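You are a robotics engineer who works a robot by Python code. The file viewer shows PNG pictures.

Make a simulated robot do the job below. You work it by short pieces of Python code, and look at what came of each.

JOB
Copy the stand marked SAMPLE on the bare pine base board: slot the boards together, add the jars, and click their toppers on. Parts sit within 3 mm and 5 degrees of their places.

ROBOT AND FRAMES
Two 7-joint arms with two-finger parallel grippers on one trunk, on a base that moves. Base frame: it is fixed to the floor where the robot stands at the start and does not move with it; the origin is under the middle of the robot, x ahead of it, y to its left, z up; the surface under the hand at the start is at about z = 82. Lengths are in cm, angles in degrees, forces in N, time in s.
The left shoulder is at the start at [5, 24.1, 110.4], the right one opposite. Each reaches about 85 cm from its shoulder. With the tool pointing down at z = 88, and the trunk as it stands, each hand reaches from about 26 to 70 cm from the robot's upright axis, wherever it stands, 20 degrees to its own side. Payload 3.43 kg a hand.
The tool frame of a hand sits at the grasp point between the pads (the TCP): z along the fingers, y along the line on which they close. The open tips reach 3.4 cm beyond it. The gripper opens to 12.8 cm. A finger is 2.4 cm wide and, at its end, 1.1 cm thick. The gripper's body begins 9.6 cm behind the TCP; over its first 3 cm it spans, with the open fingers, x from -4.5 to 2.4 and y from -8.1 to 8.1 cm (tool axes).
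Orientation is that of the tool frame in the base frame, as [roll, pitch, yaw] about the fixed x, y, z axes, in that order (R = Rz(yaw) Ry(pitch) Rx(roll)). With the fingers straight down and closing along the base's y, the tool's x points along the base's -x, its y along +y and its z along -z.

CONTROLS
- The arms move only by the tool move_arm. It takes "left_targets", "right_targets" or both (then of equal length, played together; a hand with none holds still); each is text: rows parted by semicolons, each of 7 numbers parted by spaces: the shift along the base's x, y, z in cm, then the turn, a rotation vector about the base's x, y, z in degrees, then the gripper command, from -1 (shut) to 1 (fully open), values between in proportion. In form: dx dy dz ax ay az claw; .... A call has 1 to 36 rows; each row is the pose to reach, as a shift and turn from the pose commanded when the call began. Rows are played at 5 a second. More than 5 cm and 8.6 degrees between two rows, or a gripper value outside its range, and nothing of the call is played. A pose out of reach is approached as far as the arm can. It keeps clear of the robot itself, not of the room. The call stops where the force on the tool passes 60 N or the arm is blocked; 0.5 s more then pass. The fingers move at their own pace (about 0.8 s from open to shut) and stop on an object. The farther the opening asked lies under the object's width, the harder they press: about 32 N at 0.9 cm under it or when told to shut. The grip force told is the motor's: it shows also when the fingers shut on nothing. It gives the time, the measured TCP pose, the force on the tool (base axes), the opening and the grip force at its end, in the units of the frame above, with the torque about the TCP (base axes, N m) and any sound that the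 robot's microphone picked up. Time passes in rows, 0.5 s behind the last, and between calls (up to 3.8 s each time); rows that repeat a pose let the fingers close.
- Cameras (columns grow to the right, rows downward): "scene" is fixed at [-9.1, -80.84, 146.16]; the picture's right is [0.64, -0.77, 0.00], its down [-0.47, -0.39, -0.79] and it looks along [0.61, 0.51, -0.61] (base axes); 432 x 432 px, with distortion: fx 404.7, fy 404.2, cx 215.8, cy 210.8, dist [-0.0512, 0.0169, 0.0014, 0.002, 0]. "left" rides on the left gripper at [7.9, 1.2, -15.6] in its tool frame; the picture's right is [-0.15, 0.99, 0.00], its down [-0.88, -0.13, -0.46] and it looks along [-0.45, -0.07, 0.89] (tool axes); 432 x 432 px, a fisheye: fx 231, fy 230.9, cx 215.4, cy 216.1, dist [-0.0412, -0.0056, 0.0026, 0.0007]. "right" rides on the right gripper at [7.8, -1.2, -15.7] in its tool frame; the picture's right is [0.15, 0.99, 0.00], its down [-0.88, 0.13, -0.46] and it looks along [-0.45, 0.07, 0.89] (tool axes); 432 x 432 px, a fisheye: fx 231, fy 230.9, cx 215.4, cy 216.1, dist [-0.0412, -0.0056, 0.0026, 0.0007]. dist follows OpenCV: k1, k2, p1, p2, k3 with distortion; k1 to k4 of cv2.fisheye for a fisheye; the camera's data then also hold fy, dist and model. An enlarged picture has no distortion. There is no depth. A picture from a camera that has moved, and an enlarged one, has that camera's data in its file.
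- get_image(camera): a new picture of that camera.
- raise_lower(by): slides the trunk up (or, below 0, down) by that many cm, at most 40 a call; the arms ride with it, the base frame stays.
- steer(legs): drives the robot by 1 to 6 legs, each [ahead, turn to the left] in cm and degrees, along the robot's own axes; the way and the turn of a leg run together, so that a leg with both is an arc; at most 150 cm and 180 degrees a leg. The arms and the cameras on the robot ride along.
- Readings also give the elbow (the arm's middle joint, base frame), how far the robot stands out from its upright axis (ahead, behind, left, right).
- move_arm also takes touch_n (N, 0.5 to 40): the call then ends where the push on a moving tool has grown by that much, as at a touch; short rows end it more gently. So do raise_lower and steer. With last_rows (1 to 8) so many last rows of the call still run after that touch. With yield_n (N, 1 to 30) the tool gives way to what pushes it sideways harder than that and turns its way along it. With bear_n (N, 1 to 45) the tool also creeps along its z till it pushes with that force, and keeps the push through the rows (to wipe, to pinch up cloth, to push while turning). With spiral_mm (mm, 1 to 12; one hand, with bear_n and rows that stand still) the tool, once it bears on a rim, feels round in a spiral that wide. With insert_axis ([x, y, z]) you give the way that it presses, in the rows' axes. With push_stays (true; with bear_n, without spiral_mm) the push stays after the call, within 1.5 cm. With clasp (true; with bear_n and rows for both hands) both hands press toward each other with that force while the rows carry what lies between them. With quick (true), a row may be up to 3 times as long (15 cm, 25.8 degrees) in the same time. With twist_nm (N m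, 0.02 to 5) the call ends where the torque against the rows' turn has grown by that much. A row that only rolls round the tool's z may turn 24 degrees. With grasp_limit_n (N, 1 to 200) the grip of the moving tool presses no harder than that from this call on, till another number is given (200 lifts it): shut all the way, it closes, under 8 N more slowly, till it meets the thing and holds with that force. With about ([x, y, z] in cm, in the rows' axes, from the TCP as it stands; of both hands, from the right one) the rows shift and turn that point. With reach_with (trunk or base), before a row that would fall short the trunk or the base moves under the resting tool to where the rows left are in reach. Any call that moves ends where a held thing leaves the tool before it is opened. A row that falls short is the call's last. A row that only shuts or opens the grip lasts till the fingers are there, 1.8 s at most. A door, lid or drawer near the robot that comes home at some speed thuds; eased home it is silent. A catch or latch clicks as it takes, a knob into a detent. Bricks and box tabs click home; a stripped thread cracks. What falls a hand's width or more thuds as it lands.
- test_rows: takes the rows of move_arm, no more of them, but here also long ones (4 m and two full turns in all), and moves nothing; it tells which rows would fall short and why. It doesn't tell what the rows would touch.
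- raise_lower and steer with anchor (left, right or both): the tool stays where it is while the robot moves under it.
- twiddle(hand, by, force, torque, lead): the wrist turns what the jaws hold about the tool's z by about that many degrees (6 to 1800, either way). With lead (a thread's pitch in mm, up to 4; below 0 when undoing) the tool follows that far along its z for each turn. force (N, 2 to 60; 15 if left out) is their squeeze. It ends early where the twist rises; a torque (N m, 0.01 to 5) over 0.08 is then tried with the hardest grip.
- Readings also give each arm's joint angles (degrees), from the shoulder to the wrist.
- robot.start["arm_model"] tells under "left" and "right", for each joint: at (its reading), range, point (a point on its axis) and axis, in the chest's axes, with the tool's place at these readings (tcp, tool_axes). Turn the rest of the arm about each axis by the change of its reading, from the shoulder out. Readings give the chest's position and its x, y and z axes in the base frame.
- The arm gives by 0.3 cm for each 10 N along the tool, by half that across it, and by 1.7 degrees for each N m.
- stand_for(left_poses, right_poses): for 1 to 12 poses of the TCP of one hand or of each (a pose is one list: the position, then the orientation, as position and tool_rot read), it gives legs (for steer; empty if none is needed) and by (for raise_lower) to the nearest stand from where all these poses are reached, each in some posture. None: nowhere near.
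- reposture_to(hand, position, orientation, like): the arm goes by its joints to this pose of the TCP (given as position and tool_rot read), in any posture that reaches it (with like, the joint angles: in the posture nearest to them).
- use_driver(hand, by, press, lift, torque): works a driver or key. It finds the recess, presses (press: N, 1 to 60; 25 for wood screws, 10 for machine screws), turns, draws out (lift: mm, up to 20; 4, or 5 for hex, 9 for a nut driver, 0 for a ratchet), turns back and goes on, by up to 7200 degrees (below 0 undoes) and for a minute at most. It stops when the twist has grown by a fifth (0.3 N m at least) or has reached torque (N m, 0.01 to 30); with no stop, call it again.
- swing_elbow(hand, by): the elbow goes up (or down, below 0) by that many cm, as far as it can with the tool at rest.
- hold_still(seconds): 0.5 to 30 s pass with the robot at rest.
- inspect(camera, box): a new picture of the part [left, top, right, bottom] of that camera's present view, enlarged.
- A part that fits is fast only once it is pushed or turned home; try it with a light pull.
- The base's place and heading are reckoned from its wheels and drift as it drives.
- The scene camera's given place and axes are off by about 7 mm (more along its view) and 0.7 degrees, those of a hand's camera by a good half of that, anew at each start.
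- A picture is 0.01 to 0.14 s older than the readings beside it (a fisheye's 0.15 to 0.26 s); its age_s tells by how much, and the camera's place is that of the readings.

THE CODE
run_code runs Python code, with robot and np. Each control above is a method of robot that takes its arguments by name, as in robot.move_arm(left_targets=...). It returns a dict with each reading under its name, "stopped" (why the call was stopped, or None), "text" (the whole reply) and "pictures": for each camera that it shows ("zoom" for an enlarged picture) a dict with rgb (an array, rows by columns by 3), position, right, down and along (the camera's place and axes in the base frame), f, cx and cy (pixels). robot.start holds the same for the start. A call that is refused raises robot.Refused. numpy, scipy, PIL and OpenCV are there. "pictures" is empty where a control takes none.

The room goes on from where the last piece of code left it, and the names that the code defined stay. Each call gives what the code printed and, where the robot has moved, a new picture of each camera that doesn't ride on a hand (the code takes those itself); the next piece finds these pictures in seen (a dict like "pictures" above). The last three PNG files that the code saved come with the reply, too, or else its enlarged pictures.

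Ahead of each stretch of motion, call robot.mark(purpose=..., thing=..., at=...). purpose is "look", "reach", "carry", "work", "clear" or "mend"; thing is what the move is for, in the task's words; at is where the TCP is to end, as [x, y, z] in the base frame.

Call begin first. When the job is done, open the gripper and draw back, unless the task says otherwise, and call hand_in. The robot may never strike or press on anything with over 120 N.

Request:
begin()

```text
The code runs in /workdir/runs/start0.
t: 0.0
left_position: [43.79, 5.16, 112.04]
left_tool_rot: [180.0, 0.0, -179.9]
left_ft_force: [0.3, 0.2, 0.1]
left_moment: [0.01, -0.01, -0.02]
left_finger_gap: 12.8
left_finger_force: 0.1
left_joint angles: [121.4, 16.0, -87.6, 78.0, -61.9, 106.2, -113.2]
left_elbow: [30.82, 30.77, 126.33]
right_position: [31.04, -31.14, 106.54]
right_tool_rot: [180.0, 0.0, 180.0]
right_ft_force: [0.4, 0.6, 0.0]
right_moment: [-0.04, 0.0, -0.02]
right_finger_gap: 12.78
right_finger_force: 0.1
right_joint angles: [-6.4, 119.1, 34.7, 121.0, -51.4, 95.5, -136.2]
right_elbow: [8.21, -50.51, 126.18]
trunk travel left (down, up): [-27.5, 12.6]
robot x, y, heading: [-0.35, 0.14, 0.2]
stands out: [48.3, 28.0, 36.9, 58.0]
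chest position: [-0.05, 0.03, 110.4]
chest axes: [[1.0, 0.0, 0.0], [0.0, 1.0, 0.0], [0.0, 0.0, 1.0]]
at 0 s; pictures: scene
```

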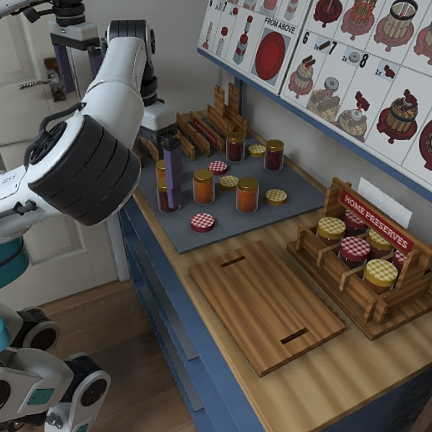

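```python
from PIL import Image
import os, json
print(os.getcwd())
print({k:(v if k not in('pictures',) else list(v.keys())) for k,v in robot.start.items()})
def save(p,name,scale=1):
    im=Image.fromarray(p['rgb'].astype(np.uint8))
    if scale!=1: im=im.resize((im.width*scale,im.height*scale),Image.LANCZOS)
    im.save(name)
l=robot.get_image(camera='left'); r=robot.get_image(camera='right'); s=robot.get_image(camera='scene')
print(l['text']); print(l['pictures'].keys())
print({k:v for k,v in l['pictures']['left'].items() if k!='rgb'})
save(l['pictures']['left'],'l.png',2); save(r['pictures']['right'],'r.png',2); save(s['pictures']['scene'],'s.png',2)
```

```text
/workdir/runs/start0
{'stopped': None, 'text': 't: 0.0\nleft_position: [43.79, 5.16, 112.04]\nleft_tool_rot: [180.0, 0.0, -179.9]\nleft_ft_force: [0.3, 0.2, 0.1]\nleft_moment: [0.01, -0.01, -0.02]\nleft_finger_gap: 12.8\nleft_finger_force: 0.1\nleft_joint angles: [121.4, 16.0, -87.6, 78.0, -61.9, 106.2, -113.2]\nleft_elbow: [30.82, 30.77, 126.33]\nright_position: [31.04, -31.14, 106.54]\nright_tool_rot: [180.0, 0.0, 180.0]\nright_ft_force: [0.4, 0.6, 0.0]\nright_moment: [-0.04, 0.0, -0.02]\nright_finger_gap: 12.78\nright_finger_force: 0.1\nright_joint angles: [-6.4, 119.1, 34.7, 121.0, -51.4, 95.5, -136.2]\nright_elbow: [8.21, -50.51, 126.18]\ntrunk travel left (down, up): [-27.5, 12.6]\nrobot x, y, heading: [-0.35, 0.14, 0.2]\nstands out: [48.3, 28.0, 36.9, 58.0]\nchest position: [-0.05, 0.03, 110.4]\nchest axes: [[1.0, 0.0, 0.0], [0.0, 1.0, 0.0], [0.0, 0.0, 1.0]]', 't': 0.0, 'left_position': [43.79, 5.16, 112.04], 'left_tool_rot': [180.0, 0.0, -179.9], 'left_ft_force': [0.3, 0.2, 0.1], 'left_moment': [0.01, -0.01, -0.02], 'left_finger_gap': 12.8, 'left_finger_force': 0.1, 'left_joint angles': [121.4, 16.0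, -87.6, 78.0, -61.9, 106.2, -113.2], 'left_elbow': [30.82, 30.77, 126.33], 'right_position': [31.04, -31.14, 106.54], 'right_tool_rot': [180.0, 0.0, 180.0], 'right_ft_force': [0.4, 0.6, 0.0], 'right_moment': [-0.04, 0.0, -0.02], 'right_finger_gap': 12.78, 'right_finger_force': 0.1, 'right_joint angles': [-6.4, 119.1, 34.7, 121.0, -51.4, 95.5, -136.2], 'right_elbow': [8.21, -50.51, 126.18], 'trunk travel left (down, up)': [-27.5, 12.6], 'robot x, y, heading': [-0.35, 0.14, 0.2], 'stands out': [48.3, 28.0, 36.9, 58.0], 'chest position': [-0.05, 0.03, 110.4], 'chest axes': [[1.0, 0.0, 0.0], [0.0, 1.0, 0.0], [0.0, 0.0, 1.0]], 'pictures': ['scene', 'right', 'left'], 'arm_model': {'left': {'at': [121.43, 15.98, -87.63, 77.97, -61.86, 106.17, -113.19], 'range': [[-66.0, 170.0], [-23.0, 147.0], [-147.0, 147.0], [2.0, 144.0], [-164.0, 164.0], [-115.0, 115.0], [-172.0, 172.0]], 'point': [[5.0, 17.67, 0.0], [5.0, 24.11, 0.0], [12.63, 26.68, 4.66], [30.86, 30.73, 15.9], [36.01, 23.2, 19.48], [43.75, 5.2, 25.18], [43.76, 5.2, 19.68]], 'axis': [[0.0, -1.0, 0.0], [-0.5215, 0.0, 0.8533], [-0.8203, -0.2753, -0.5013], [0.5307, -0.0397, -0.8466], [-0.3794, 0.8821, -0.2792], [0.9186, 0.3952, 0.0003], [-0.0005, 0.0005, 1.0]], 'slides': [False, False, False, False, False, False, False], 'tcp': [43.77, 5.19, 1.58], 'tool_axes': [[-1.0, -0.0015, -0.0005], [-0.0015, 1.0, -0.0005], [0.0005, -0.0005, -1.0]]}, 'right': {'at': [-6.43, 119.05, 34.69, 120.99, -51.43, 95.5, -136.24], 'range': [[-66.0, 170.0], [-23.0, 147.0], [-147.0, 147.0], [2.0, 144.0], [-164.0, 164.0], [-115.0, 115.0], [-172.0, 172.0]], 'point': [[5.0, -17.68, 0.0], [5.0, -24.12, 0.0], [5.51, -32.24, 4.49], [8.43, -50.66, 15.76], [16.34, -45.28, 17.93], [31.03, -31.26, 19.9], [31.03, -31.26, 14.4]], 'axis': [[0.0, -1.0, 0.0], [-0.9937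, 0.0, 0.1119], [0.0544, -0.8742, 0.4826], [-0.4852, 0.3993, 0.7779], [0.7202, 0.687, 0.0965], [-0.6902, 0.7236, -0.0004], [0.0008, 0.0002, -1.0]], 'slides': [False, False, False, False, False, False, False], 'tcp': [31.05, -31.26, -3.7], 'tool_axes': [[-1.0, 0.0019, -0.0008], [0.0019, 1.0, 0.0002], [0.0008, 0.0002, -1.0]]}}}
taken
dict_keys(['left'])
{'position': array([ 35.84,   6.22, 127.59]), 'right': array([1.443e-01, 9.895e-01, 2.000e-04]), 'down': array([ 0.8808, -0.1285,  0.4557]), 'along': array([ 0.4509, -0.0655, -0.8901]), 'f': 231.0, 'cx': 215.4, 'cy': 216.1, 'fy': 230.9, 'dist': array([-0.0412, -0.0056,  0.0026,  0.0007]), 'model': 'fisheye', 'age_s': 0.253}
at 0 s; pictures: l.png, r.png, s.png
```

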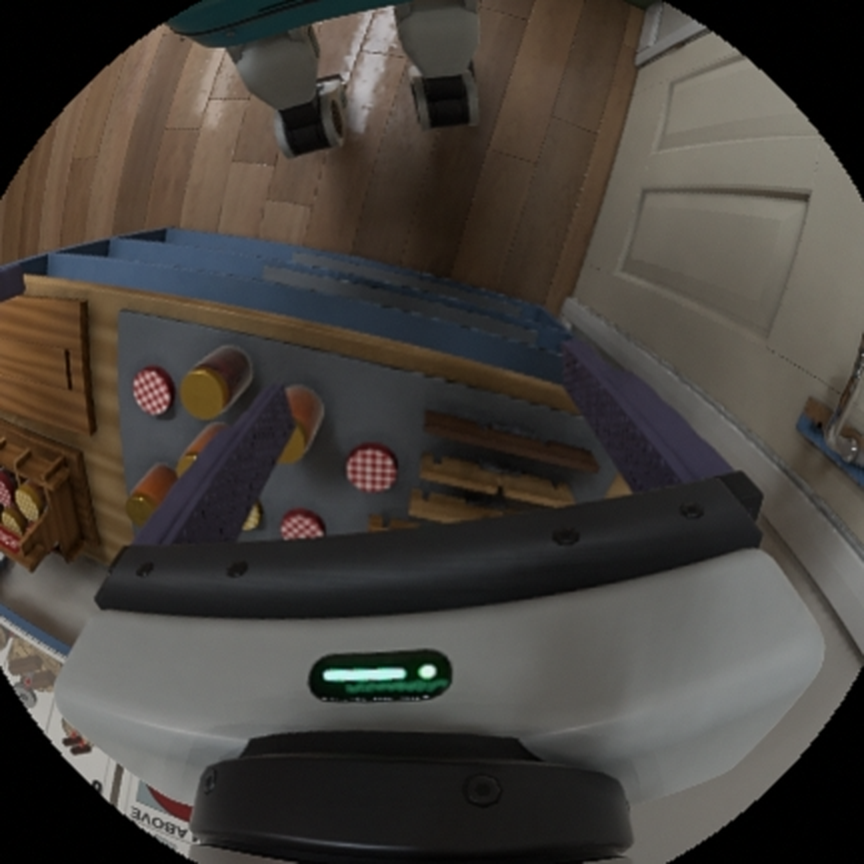

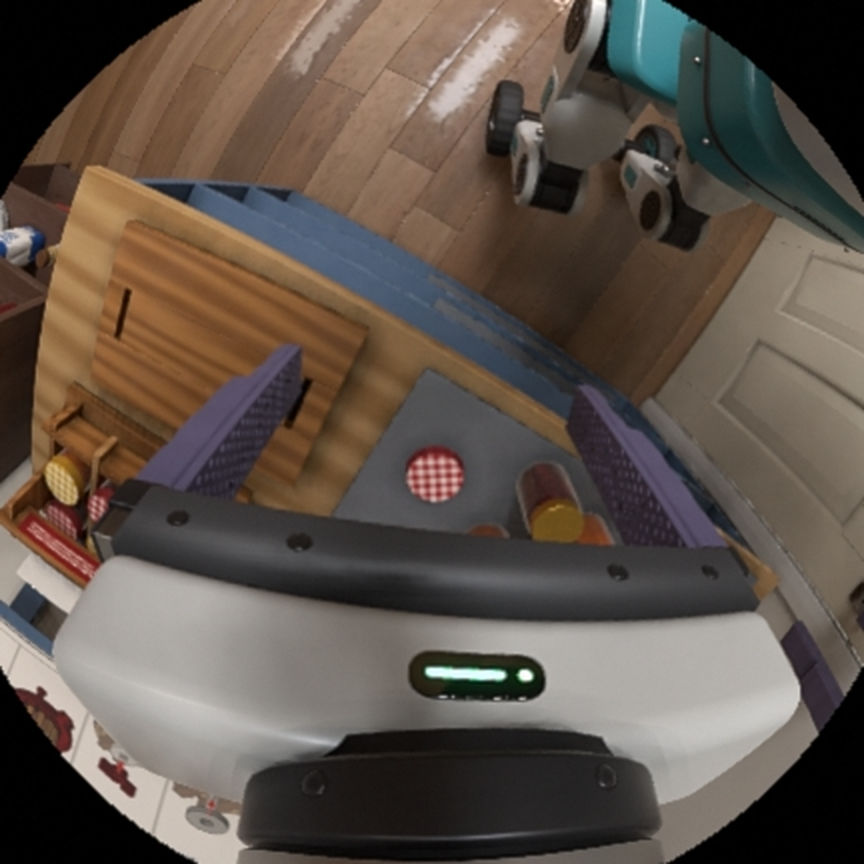

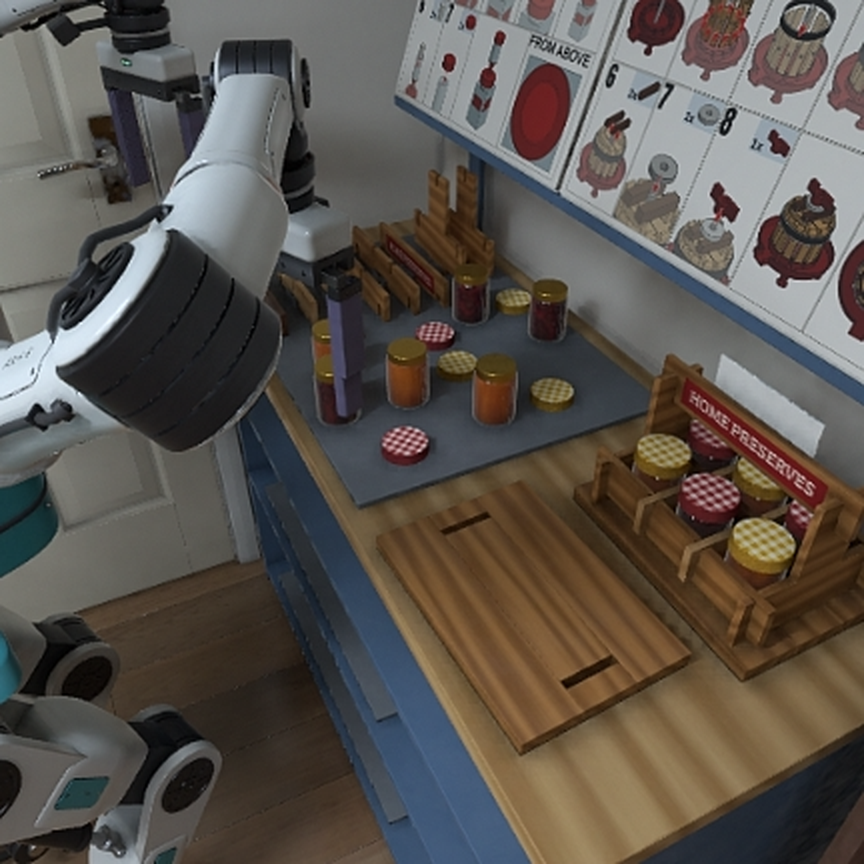

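```python
def zoom(cam,box,name=None,scale=2):
    z=robot.inspect(camera=cam,box=[int(round(b)) for b in box])['pictures']['zoom']
    if name: save(z,name,scale)
    return z
z1=zoom('scene',[280,165,432,345],'z1.png')
print({k:v for k,v in z1.items() if k!='rgb'},z1['rgb'].shape)
z2=zoom('scene',[130,70,260,200],'z2.png')
z3=zoom('scene',[180,230,360,390],'z3.png')
```

```text
{'position': array([ -9.1 , -80.84, 146.16]), 'right': array([ 0.6428, -0.766 ,  0.    ]), 'down': array([-0.4656, -0.3907, -0.7941]), 'along': array([ 0.6083,  0.5105, -0.6078]), 'f': 956.5, 'cx': -110.9, 'cy': 110.0, 'age_s': 0.022} (432, 432, 3)
at 0 s; pictures: z1.png, z2.png, z3.png
```

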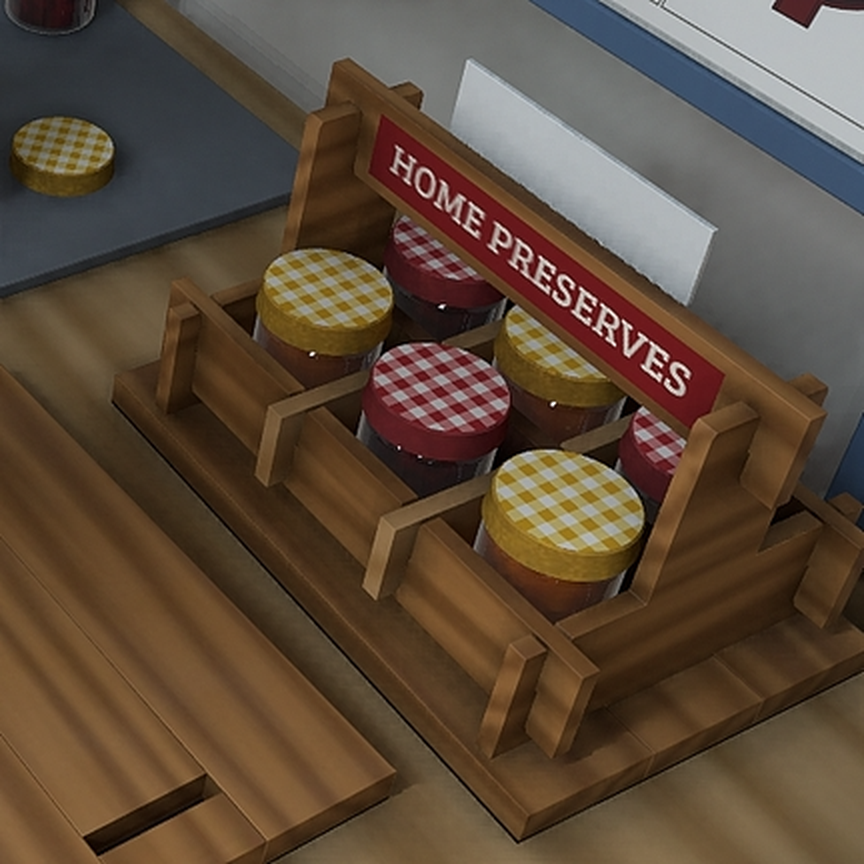

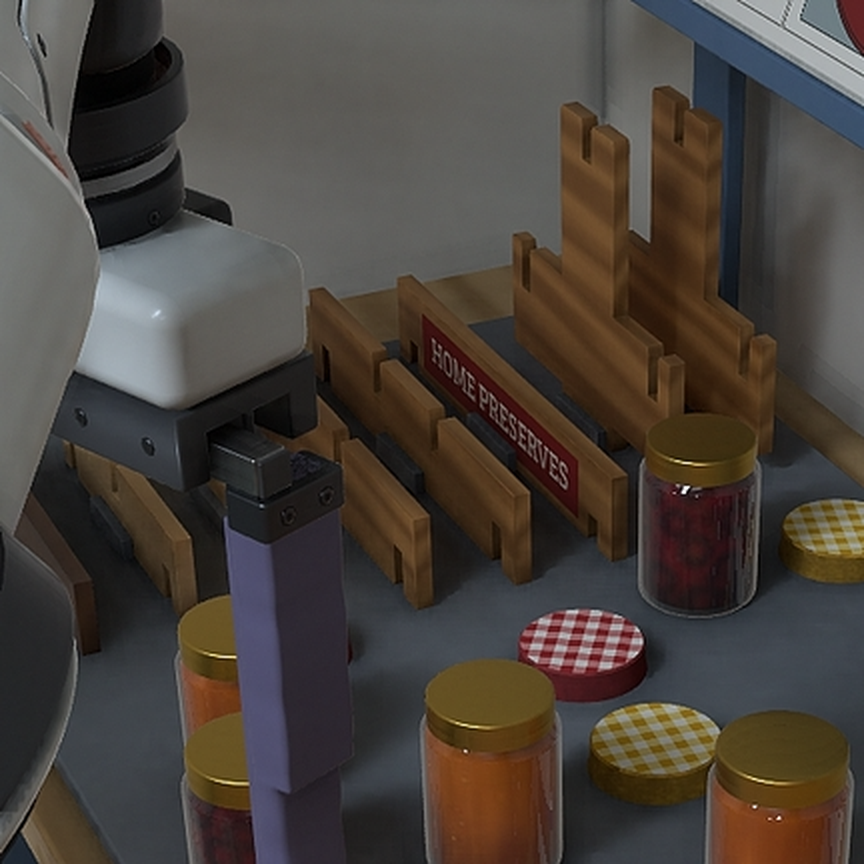

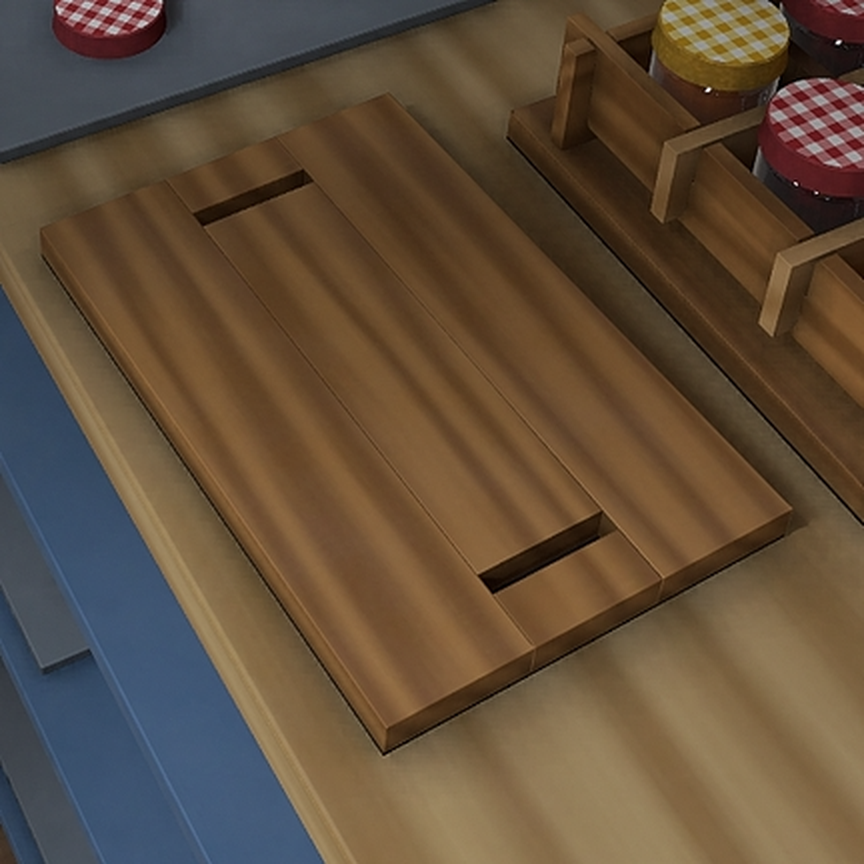

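```python
zl1=zoom('left',[175,180,315,300],'z1.png')
print({k:v for k,v in zl1.items() if k!='rgb'},zl1['rgb'].shape)
zl2=zoom('left',[50,140,210,300],'z2.png')
zr1=zoom('right',[0,170,130,320],'z3.png')
```

```text
{'position': array([ 35.84,   6.22, 127.59]), 'right': array([1.443e-01, 9.895e-01, 2.000e-04]), 'down': array([ 0.8808, -0.1285,  0.4557]), 'along': array([ 0.4509, -0.0655, -0.8901]), 'f': 637.1, 'cx': 118.4, 'cy': 137.9, 'age_s': 0.253} (432, 432, 3)
at 0 s; pictures: z1.png, z2.png, z3.png
```

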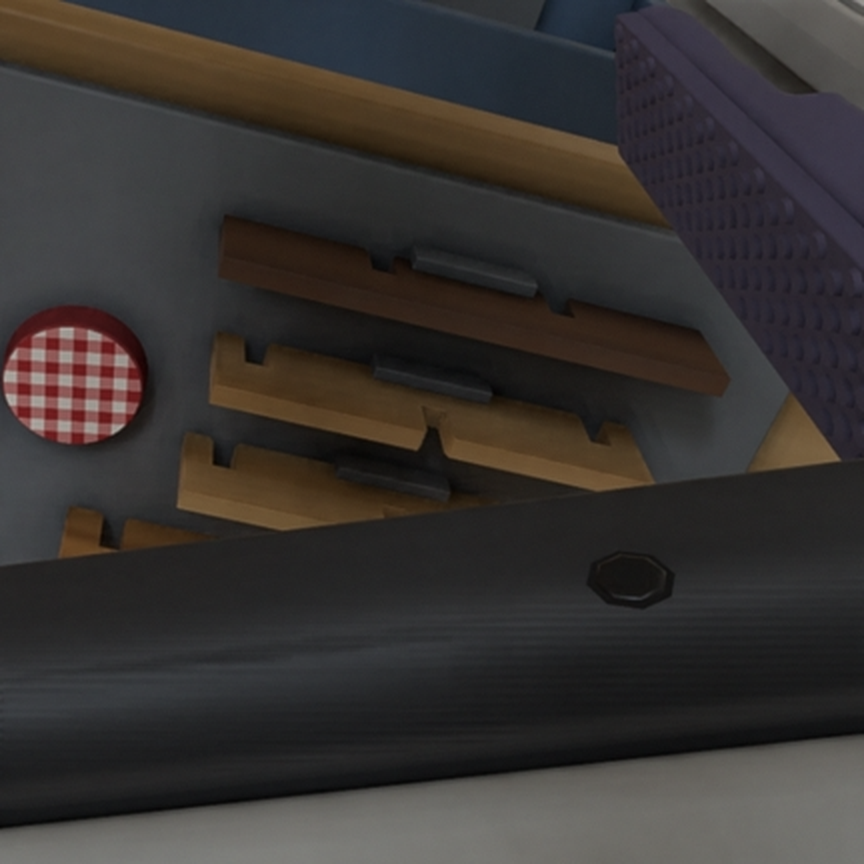

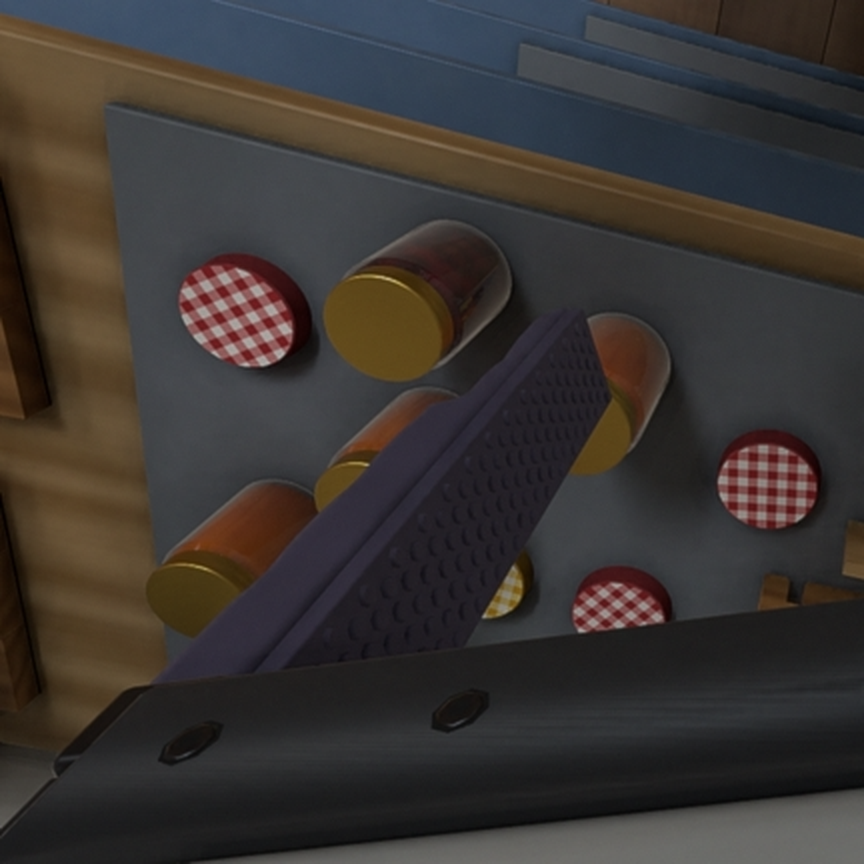

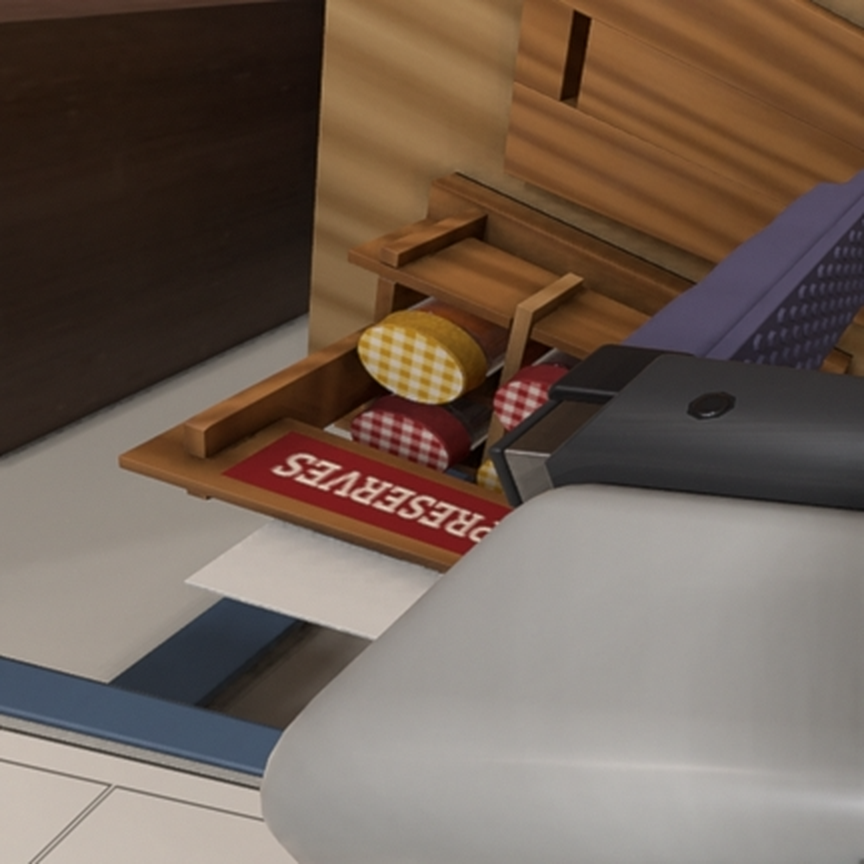

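```python
za=zoom('scene',[305,195,375,265],'z1.png')
zb=zoom('scene',[350,225,422,297],'z2.png')
zc=zoom('scene',[355,270,432,347],'z3.png')
```

```text
at 0 s; pictures: z1.png, z2.png, z3.png
```

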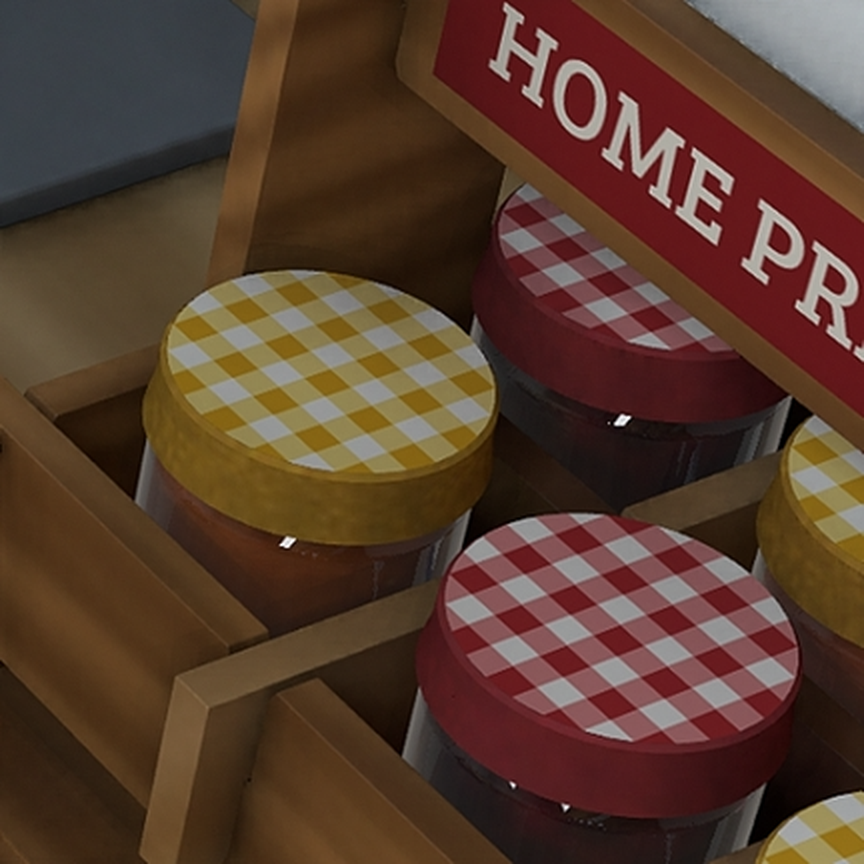

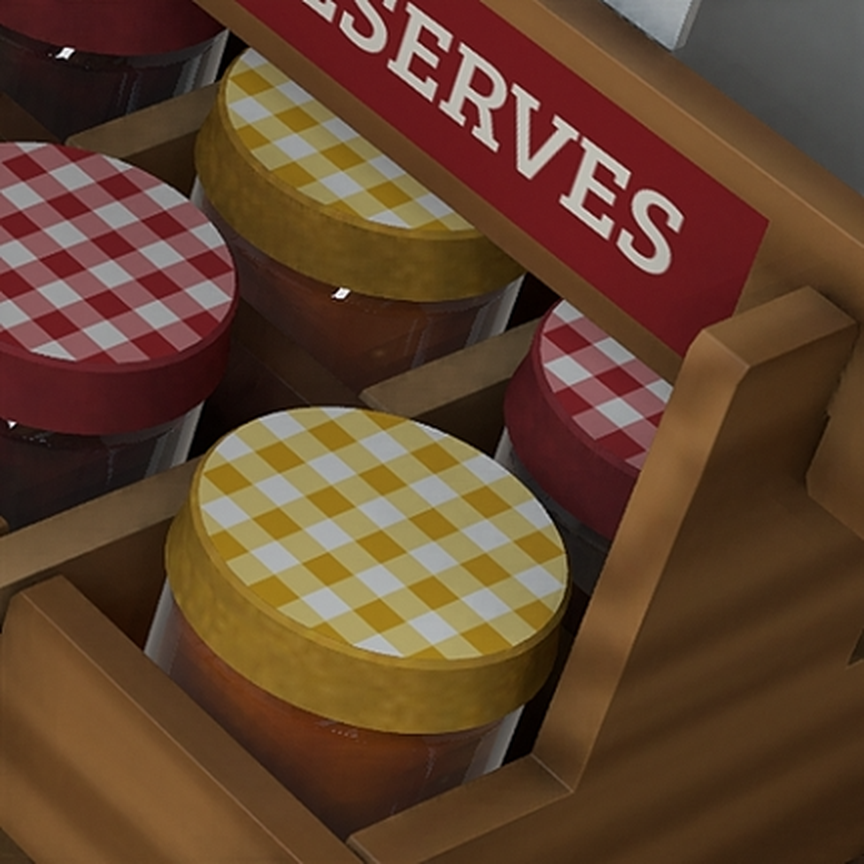

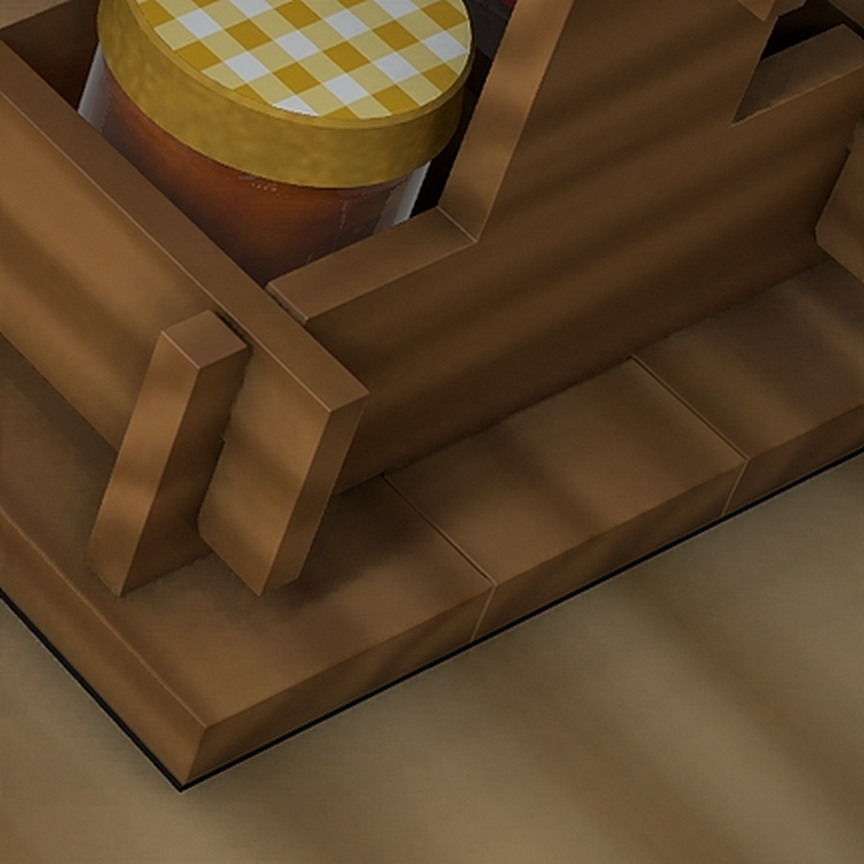

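```python
import cv2
from scipy.spatial.transform import Rotation as Rot
from scipy.optimize import least_squares
np.set_printoptions(precision=2,suppress=True,linewidth=160)
def camR(p):
    R=np.array([p['right'],p['down'],p['along']],float).T
    u,s,vt=np.linalg.svd(R); return u@vt
def ray_c(p,u,v):
    x=(u-p['cx'])/p['f']; y=(v-p['cy'])/p.get('fy',p['f'])
    if p.get('model')=='fisheye':
        td=np.hypot(x,y); k=p['dist']; t=td
        for _ in range(20):
            t=td/(1+k[0]*t**2+k[1]*t**4+k[2]*t**6+k[3]*t**8)
        d=np.array([x/td*np.sin(t),y/td*np.sin(t),np.cos(t)]) if td>1e-9 else np.array([0,0,1.])
    elif 'dist' in p and p['dist'] is not None:
        q=cv2.undistortPoints(np.array([[[x,y]]],float),np.eye(3),np.array(p['dist'],float))[0,0]
        d=np.array([q[0],q[1],1.])
    else: d=np.array([x,y,1.])
    return d/np.linalg.norm(d)
def ray(p,u,v,sc=2):
    u=(u+.5)/sc-.5; v=(v+.5)/sc-.5
    return np.array(p['position'],float),camR(p)@ray_c(p,u,v)
def onz(p,u,v,z,sc=2):
    o,d=ray(p,u,v,sc); return o+d*(z-o[2])/d[2]
def proj(p,X,sc=2):
    X=np.atleast_2d(np.array(X,float))
    c=(X-np.array(p['position']))@camR(p)
    if p.get('model')=='fisheye':
        r=np.hypot(c[:,0],c[:,1]); t=np.arctan2(r,c[:,2]); k=p['dist']
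        td=t*(1+k[0]*t**2+k[1]*t**4+k[2]*t**6+k[3]*t**8)
        x=c[:,0]/np.maximum(r,1e-9)*td; y=c[:,1]/np.maximum(r,1e-9)*td
    else:
        x=c[:,0]/c[:,2]; y=c[:,1]/c[:,2]
        if 'dist' in p and p['dist'] is not None:
            k1,k2,p1,p2,k3=p['dist']; r2=x*x+y*y; f=1+k1*r2+k2*r2**2+k3*r2**3
            x,y=x*f+2*p1*x*y+p2*(r2+2*x*x), y*f+p1*(r2+2*y*y)+2*p2*x*y
    u=x*p['f']+p['cx']; v=y*p.get('fy',p['f'])+p['cy']
    return np.stack([(u+.5)*sc-.5,(v+.5)*sc-.5],1)
def tri(*rays):
    A=np.zeros((3,3)); b=np.zeros(3)
    for o,d in rays:
        M=np.eye(3)-np.outer(d,d); A+=M; b+=M@o
    X=np.linalg.solve(A,b)
    return X,[round(float(np.linalg.norm((np.eye(3)-np.outer(d,d))@(X-o))),2) for o,d in rays]
S0=s['pictures']['scene']; L0=l['pictures']['left']; R0=r['pictures']['right']
print({k:v for k,v in S0.items() if k!='rgb'})
for z in (82,83,83.5):
    P=np.array([onz(z3,*q,z) for q in [(41,229),(388,93),(793,510),(386,728)]])
    print(z,P,[np.linalg.norm(P[i]-P[(i+1)%4]).round(2) for i in range(4)])
    print([np.degrees(np.arctan2(*(P[(i+1)%4]-P[i])[1::-1])).round(2) for i in range(4)])
print('slots',np.array([onz(z3,*q,83) for q in [(193,213),(303,169),(314,181),(204,227),(478,575),(602,511),(616,530),(493,594)]]))
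print('sample',np.array([onz(z1,*q,83) for q in [(115,376),(526,810)]]))
print('mat',np.array([onz(S0,*q,82) for q in [(357,503),(650,410)]]))
print('table',np.array([onz(S0,*q,81.7) for q in [(357,520),(540,860),(860,720)]]))
print('tri base corner',tri(ray(z3,41,229),ray(R0,366,326)),tri(ray(z3,386,728),ray(R0,130,220)))
print('tri topper',tri(ray(S0,405,441),ray(R0,435,476),ray(L0,150,392)))
```

```text
{'position': array([ -9.1 , -80.84, 146.16]), 'right': array([ 0.64, -0.77,  0.  ]), 'down': array([-0.47, -0.39, -0.79]), 'along': array([ 0.61,  0.51, -0.61]), 'f': 404.7, 'cx': 215.8, 'cy': 210.8, 'fy': 404.2, 'dist': array([-0.05,  0.02,  0.  ,  0.  ,  0.  ]), 'model': 'radial', 'age_s': 0.022}
82 [[ 35.24 -35.66  82.  ]
 [ 53.38 -42.53  82.  ]
 [ 43.15 -69.31  82.  ]
 [ 24.99 -62.26  82.  ]] [np.float64(19.4), np.float64(28.66), np.float64(19.48), np.float64(28.5)]
[np.float64(-20.73), np.float64(-110.91), np.float64(158.81), np.float64(68.93)]
83 [[ 34.55 -36.37  83.  ]
 [ 52.41 -43.13  83.  ]
 [ 42.34 -69.49  83.  ]
 [ 24.46 -62.55  83.  ]] [np.float64(19.1), np.float64(28.22), np.float64(19.18), np.float64(28.06)]
[np.float64(-20.73), np.float64(-110.91), np.float64(158.81), np.float64(68.93)]
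83.5 [[ 34.2  -36.72  83.5 ]
 [ 51.92 -43.43  83.5 ]
 [ 41.93 -69.58  83.5 ]
 [ 24.19 -62.7   83.5 ]] [np.float64(18.95), np.float64(27.99), np.float64(19.03), np.float64(27.84)]
[np.float64(-20.73), np.float64(-110.91), np.float64(158.81), np.float64(68.93)]
slots [[ 39.79 -41.03  83.  ]
 [ 45.38 -43.16  83.  ]
 [ 45.06 -44.04  83.  ]
 [ 39.42 -41.98  83.  ]
 [ 31.88 -61.62  83.  ]
 [ 37.47 -63.76  83.  ]
 [ 37.05 -64.63  83.  ]
 [ 31.54 -62.51  83.  ]]
sample [[ 55.1  -48.52  83.  ]
 [ 43.94 -74.11  83.  ]]
mat [[ 37.75 -30.2   82.  ]
 [ 75.84 -47.49  82.  ]]
table [[ 35.95 -31.92  81.7 ]
 [ 18.06 -68.89  81.7 ]
 [ 46.41 -84.14  81.7 ]]
tri base corner (array([ 33.9 , -36.63,  83.48]), [0.3, 0.3]) (array([ 24.56, -62.36,  82.51]), [0.15, 0.15])
tri topper (array([ 47.59, -28.67,  84.33]), [0.22, 0.35, 0.16])
at 0 s; pictures: none, as the robot has not moved
```

```python
zd=zoom('scene',[195,76,267,148],'z1.png')
ze=zoom('scene',[160,100,232,172],'z2.png')
zf=zoom('scene',[150,120,310,250],'z3.png')
```

```text
at 0 s; pictures: z1.png, z2.png, z3.png
```

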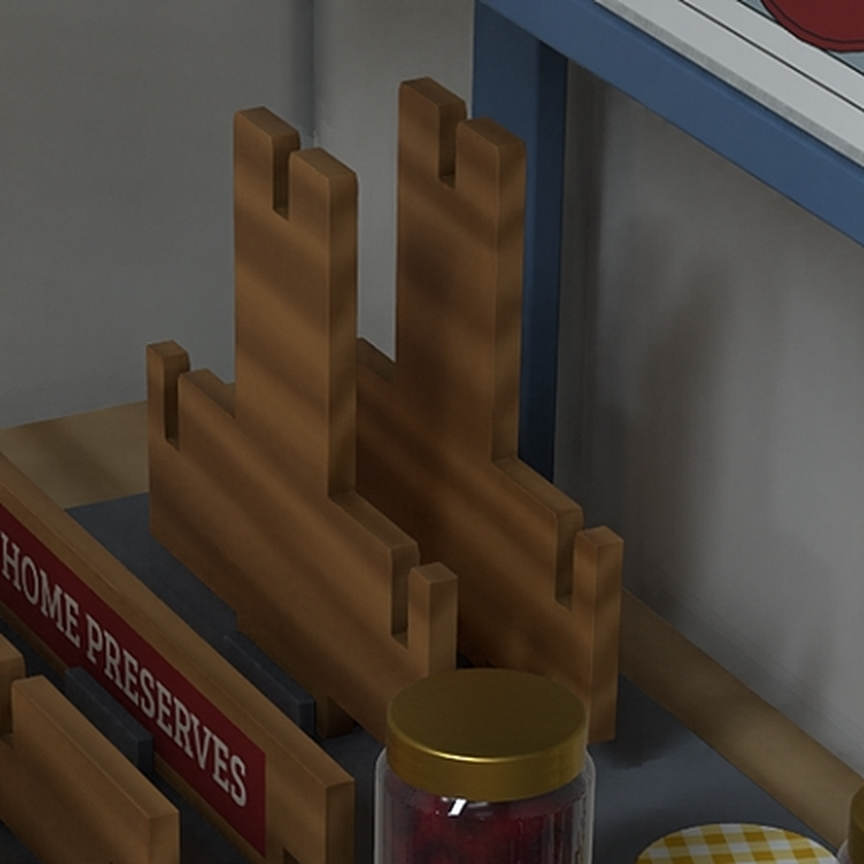

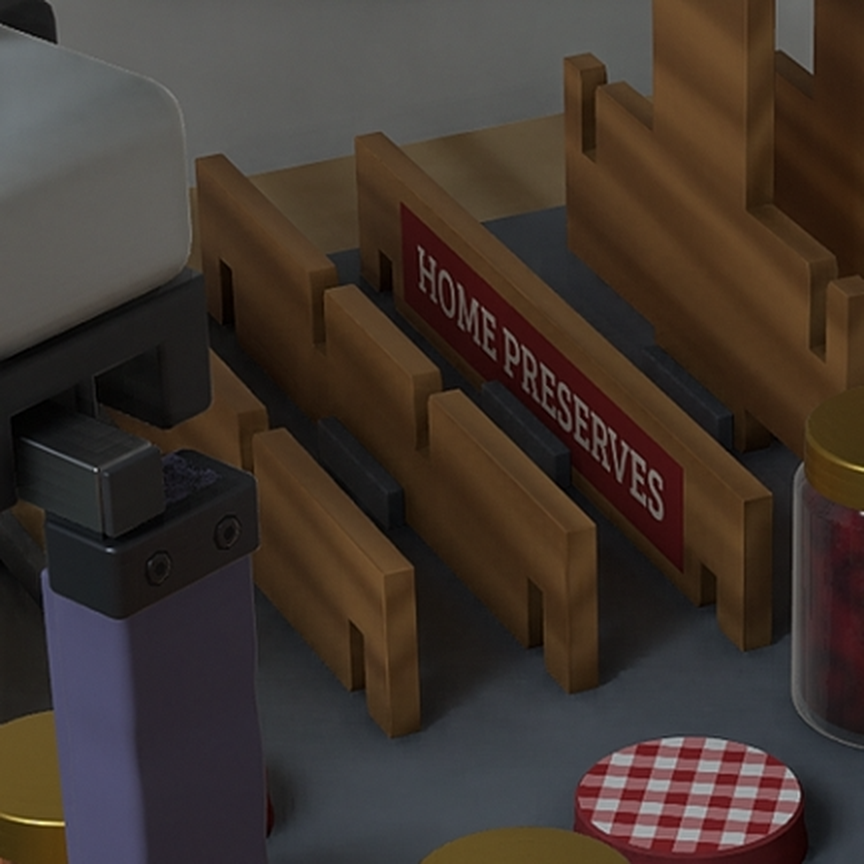

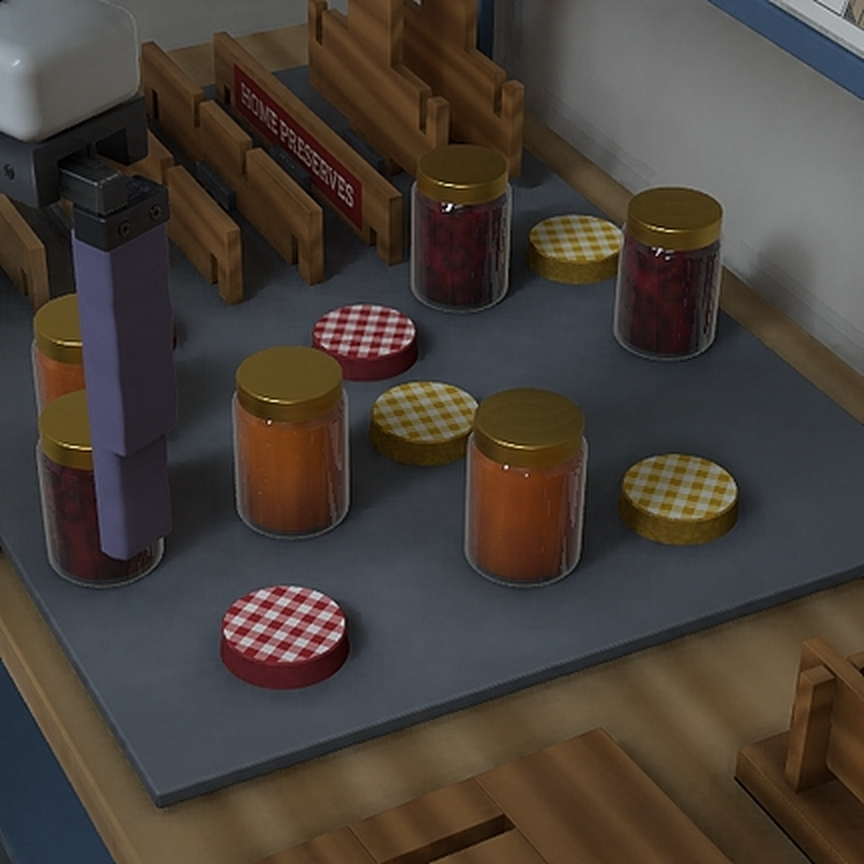

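```python
TH=np.radians(-24.5)
def uv(P):
    P=np.atleast_2d(P); c,s_=np.cos(TH),np.sin(TH)
    return np.stack([P[:,0]*c+P[:,1]*s_,-P[:,0]*s_+P[:,1]*c,P[:,2]],1)
def xy(Q):
    Q=np.atleast_2d(np.array(Q,float)); c,s_=np.cos(TH),np.sin(TH)
    return np.stack([Q[:,0]*c-Q[:,1]*s_,Q[:,0]*s_+Q[:,1]*c,Q[:,2]],1)
def plane(p,a,b):
    o,d1=ray(p,*a); _,d2=ray(p,*b); n=np.cross(d1,d2); n/=np.linalg.norm(n); return o,n
def line2(p1,p2):
    (o1,n1),(o2,n2)=p1,p2; d=np.cross(n1,n2); d/=np.linalg.norm(d)
    X=np.linalg.solve(np.array([n1,n2,d]),[n1@o1,n2@o2,d@o2]); return X,d
X,d=line2(plane(S0,(395,105),(860,415)),plane(zr1,(0,657),(280,730)))
print('ledge',uv(X),uv(d))
print('mat',uv(np.array([onz(S0,*q,82) for q in [(357,503),(650,410)]])), uv(onz(ze,565,207,82)), uv(onz(zl1,790,392,82)),uv(onz(zl2,107,103,82)))
print('table back',uv(np.array([onz(zd,625,590,81.6),onz(zd,860,765,81.6)])),'front',uv(np.array([onz(S0,*q,81.6) for q in [(357,540),(535,860),(860,720)]])))
print('base',uv(np.array([onz(z3,*q,83.2) for q in [(41,229),(388,93),(793,510),(386,728)]])))
print('sample',uv(np.array([onz(z1,*q,83.2) for q in [(115,376),(526,810)]])))
print('rail1 foot',uv(np.array([onz(ze,390,738,82),onz(ze,421,731,82)])))
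print('rail2 foot',uv(np.array([onz(ze,569,694,82),onz(ze,598,687,82)])))
print('sign foot',uv(np.array([onz(ze,744,652,82),onz(ze,771,644,82)])))
print('end tenon',uv(np.array([onz(zd,328,738,82),onz(zd,355,730,82)])))
print('spine foot',uv(np.array([onz(zl1,225,215,82),onz(zl1,703,331,82)])))
print('div1 foot',uv(np.array([onz(zl1,214,333,82),onz(zl1,627,425,82)])))
print('div2 foot',uv(np.array([onz(zl1,186,432,82)])))
print('rail1 foot',uv(np.array([onz(zl1,70,506,82)])))
for n,q in dict(r1=(285,622),r2=(365,330),y1=(424,408),y2=(680,484),y3=(577,238)).items(): print(n,uv(onz(zf,*q,83.5)))
print('r3',uv(onz(zl1,72,385,83.5)))
print(tri(ray(zf,92,420),ray(zl2,386,327)),tri(ray(zf,529,415),ray(zl2,200,598)))
for n,q in dict(d1=(92,420),o1=(85,320),o2=(289,373),o3=(529,415),d2=(462,162),d3=(675,206)).items(): print(n,uv(onz(zf,*q,90)))
```

```text
ledge [[ 79.37 -19.69 106.82]] [[-0.  1. -0.]]
mat [[ 46.88 -11.82  82.  ]
 [ 88.7  -11.76  82.  ]] [[83.37 52.25 82.  ]] [[51.2  50.95 82.  ]] [[ 47.06 -13.35  82.  ]]
table back [[94.08 40.4  81.6 ]
 [94.6  27.41 81.6 ]] front [[ 44.84 -16.97  81.6 ]
 [ 44.68 -54.99  81.6 ]
 [ 77.2  -57.29  81.6 ]]
base [[ 46.45 -18.95  83.2 ]
 [ 65.45 -17.7   83.2 ]
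 [ 67.21 -45.77  83.2 ]
 [ 48.12 -46.87  83.2 ]]
sample [[ 70.12 -21.48  83.2 ]
 [ 70.57 -49.3   83.2 ]]
rail1 foot [[65.62 24.33 82.  ]
 [66.49 24.31 82.  ]]
rail2 foot [[70.79 24.39 82.  ]
 [71.64 24.4  82.  ]]
sign foot [[75.98 24.41 82.  ]
 [76.82 24.49 82.  ]]
end tenon [[81.15 34.82 82.  ]
 [82.08 34.94 82.  ]]
spine foot [[49.98 25.83 82.  ]
 [49.53 46.13 82.  ]]
div1 foot [[55.23 26.86 82.  ]
 [54.65 45.04 82.  ]]
div2 foot [[60.26 27.03 82.  ]]
rail1 foot [[65.48 23.12 82.  ]]
r1 [[55.91 -5.43 83.5 ]]
r2 [[70.45 16.31 83.5 ]]
y1 [[69.83  7.85 83.5 ]]
y2 [[78.25 -3.86 83.5 ]]
y3 [[86.35 20.36 83.5 ]]
r3 [[58.35 21.76 83.5 ]]
(array([ 47.48, -17.42,  90.65]), [0.0, 0.0]) (array([ 60.46, -32.74,  90.67]), [0.2, 0.2])
d1 [[50.73  4.78 90.  ]]
o1 [[53.52 13.5  90.  ]]
o2 [[60.72  4.57 90.  ]]
o3 [[69.38 -3.64 90.  ]]
d2 [[78.6  20.67 90.  ]]
d3 [[86.63 11.04 90.  ]]
at 0 s; pictures: none, as the robot has not moved
```

```python
zg=zoom('scene',[180,0,330,150],'z1.png')
zh=zoom('scene',[282,60,432,260],'z2.png')
zi=zoom('right',[0,250,130,420],'z3.png')
```

```text
at 0 s; pictures: z1.png, z2.png, z3.png
```

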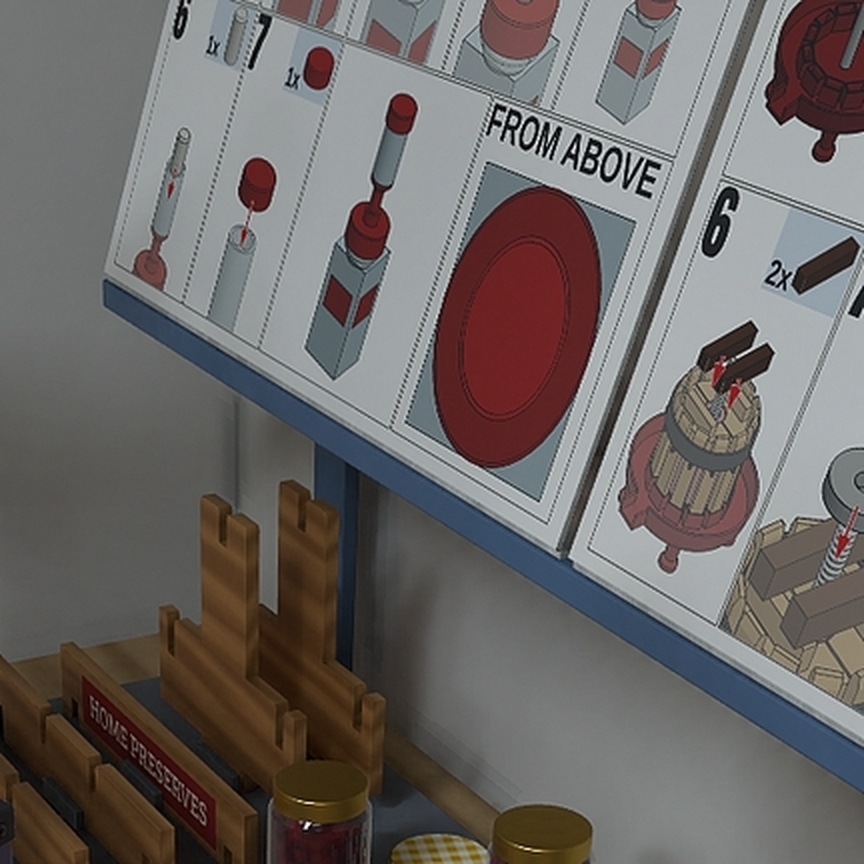

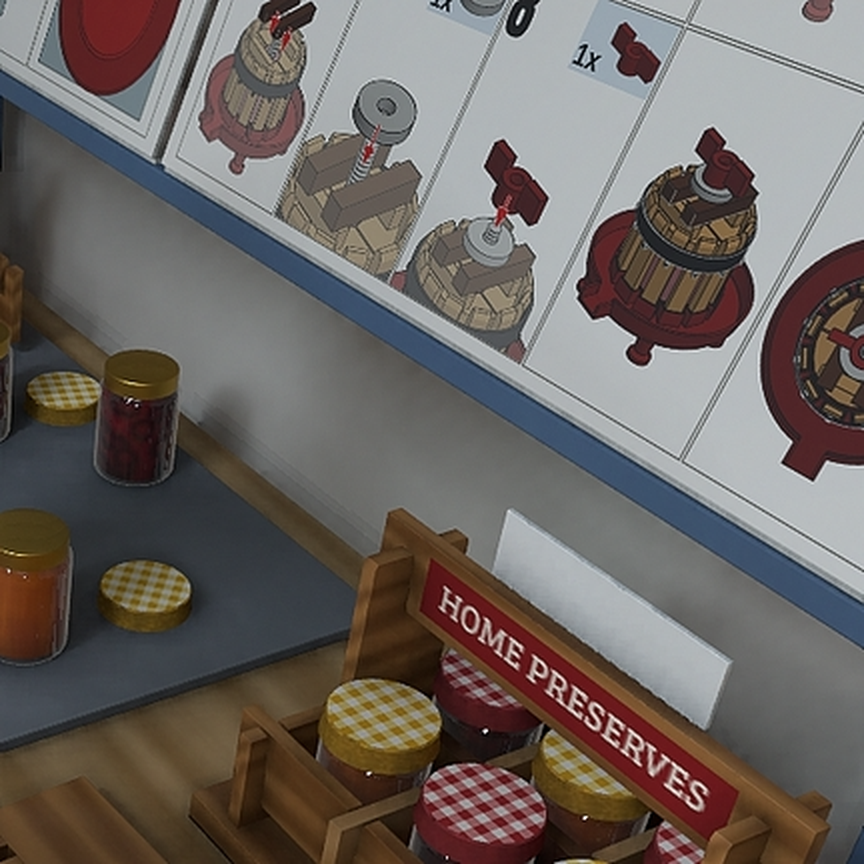

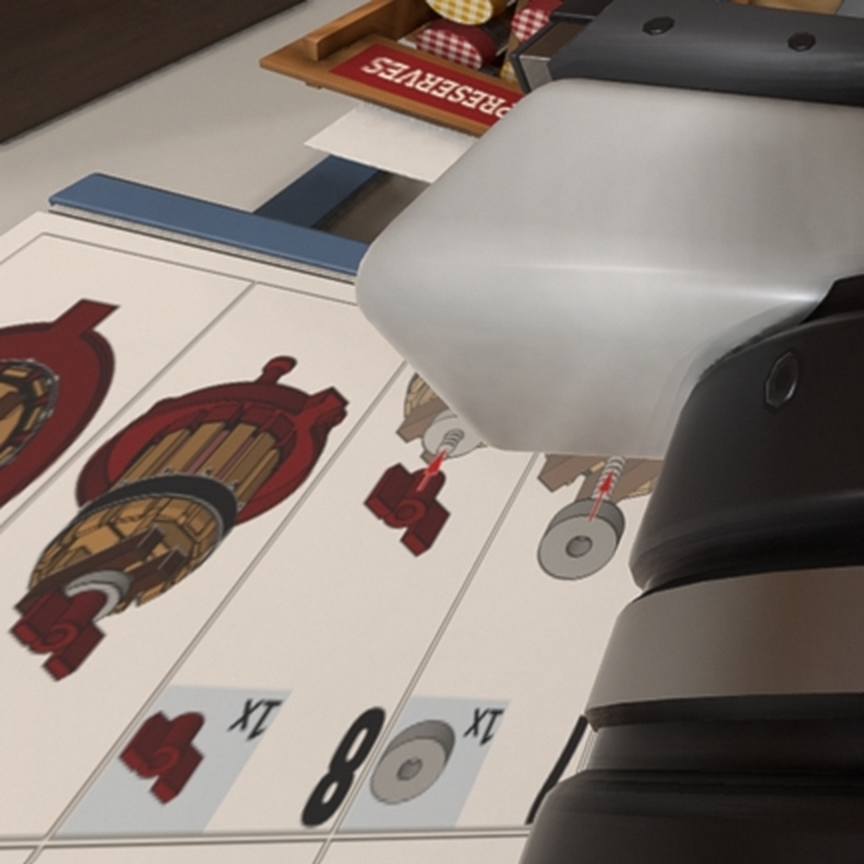

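```python
zj=zoom('left',[0,250,120,430],'z1.png')
zk=zoom('scene',[0,200,232,432],'z2.png')
zm=zoom('left',[230,0,432,260],'z3.png')
```

```text
at 0 s; pictures: z1.png, z2.png, z3.png
```

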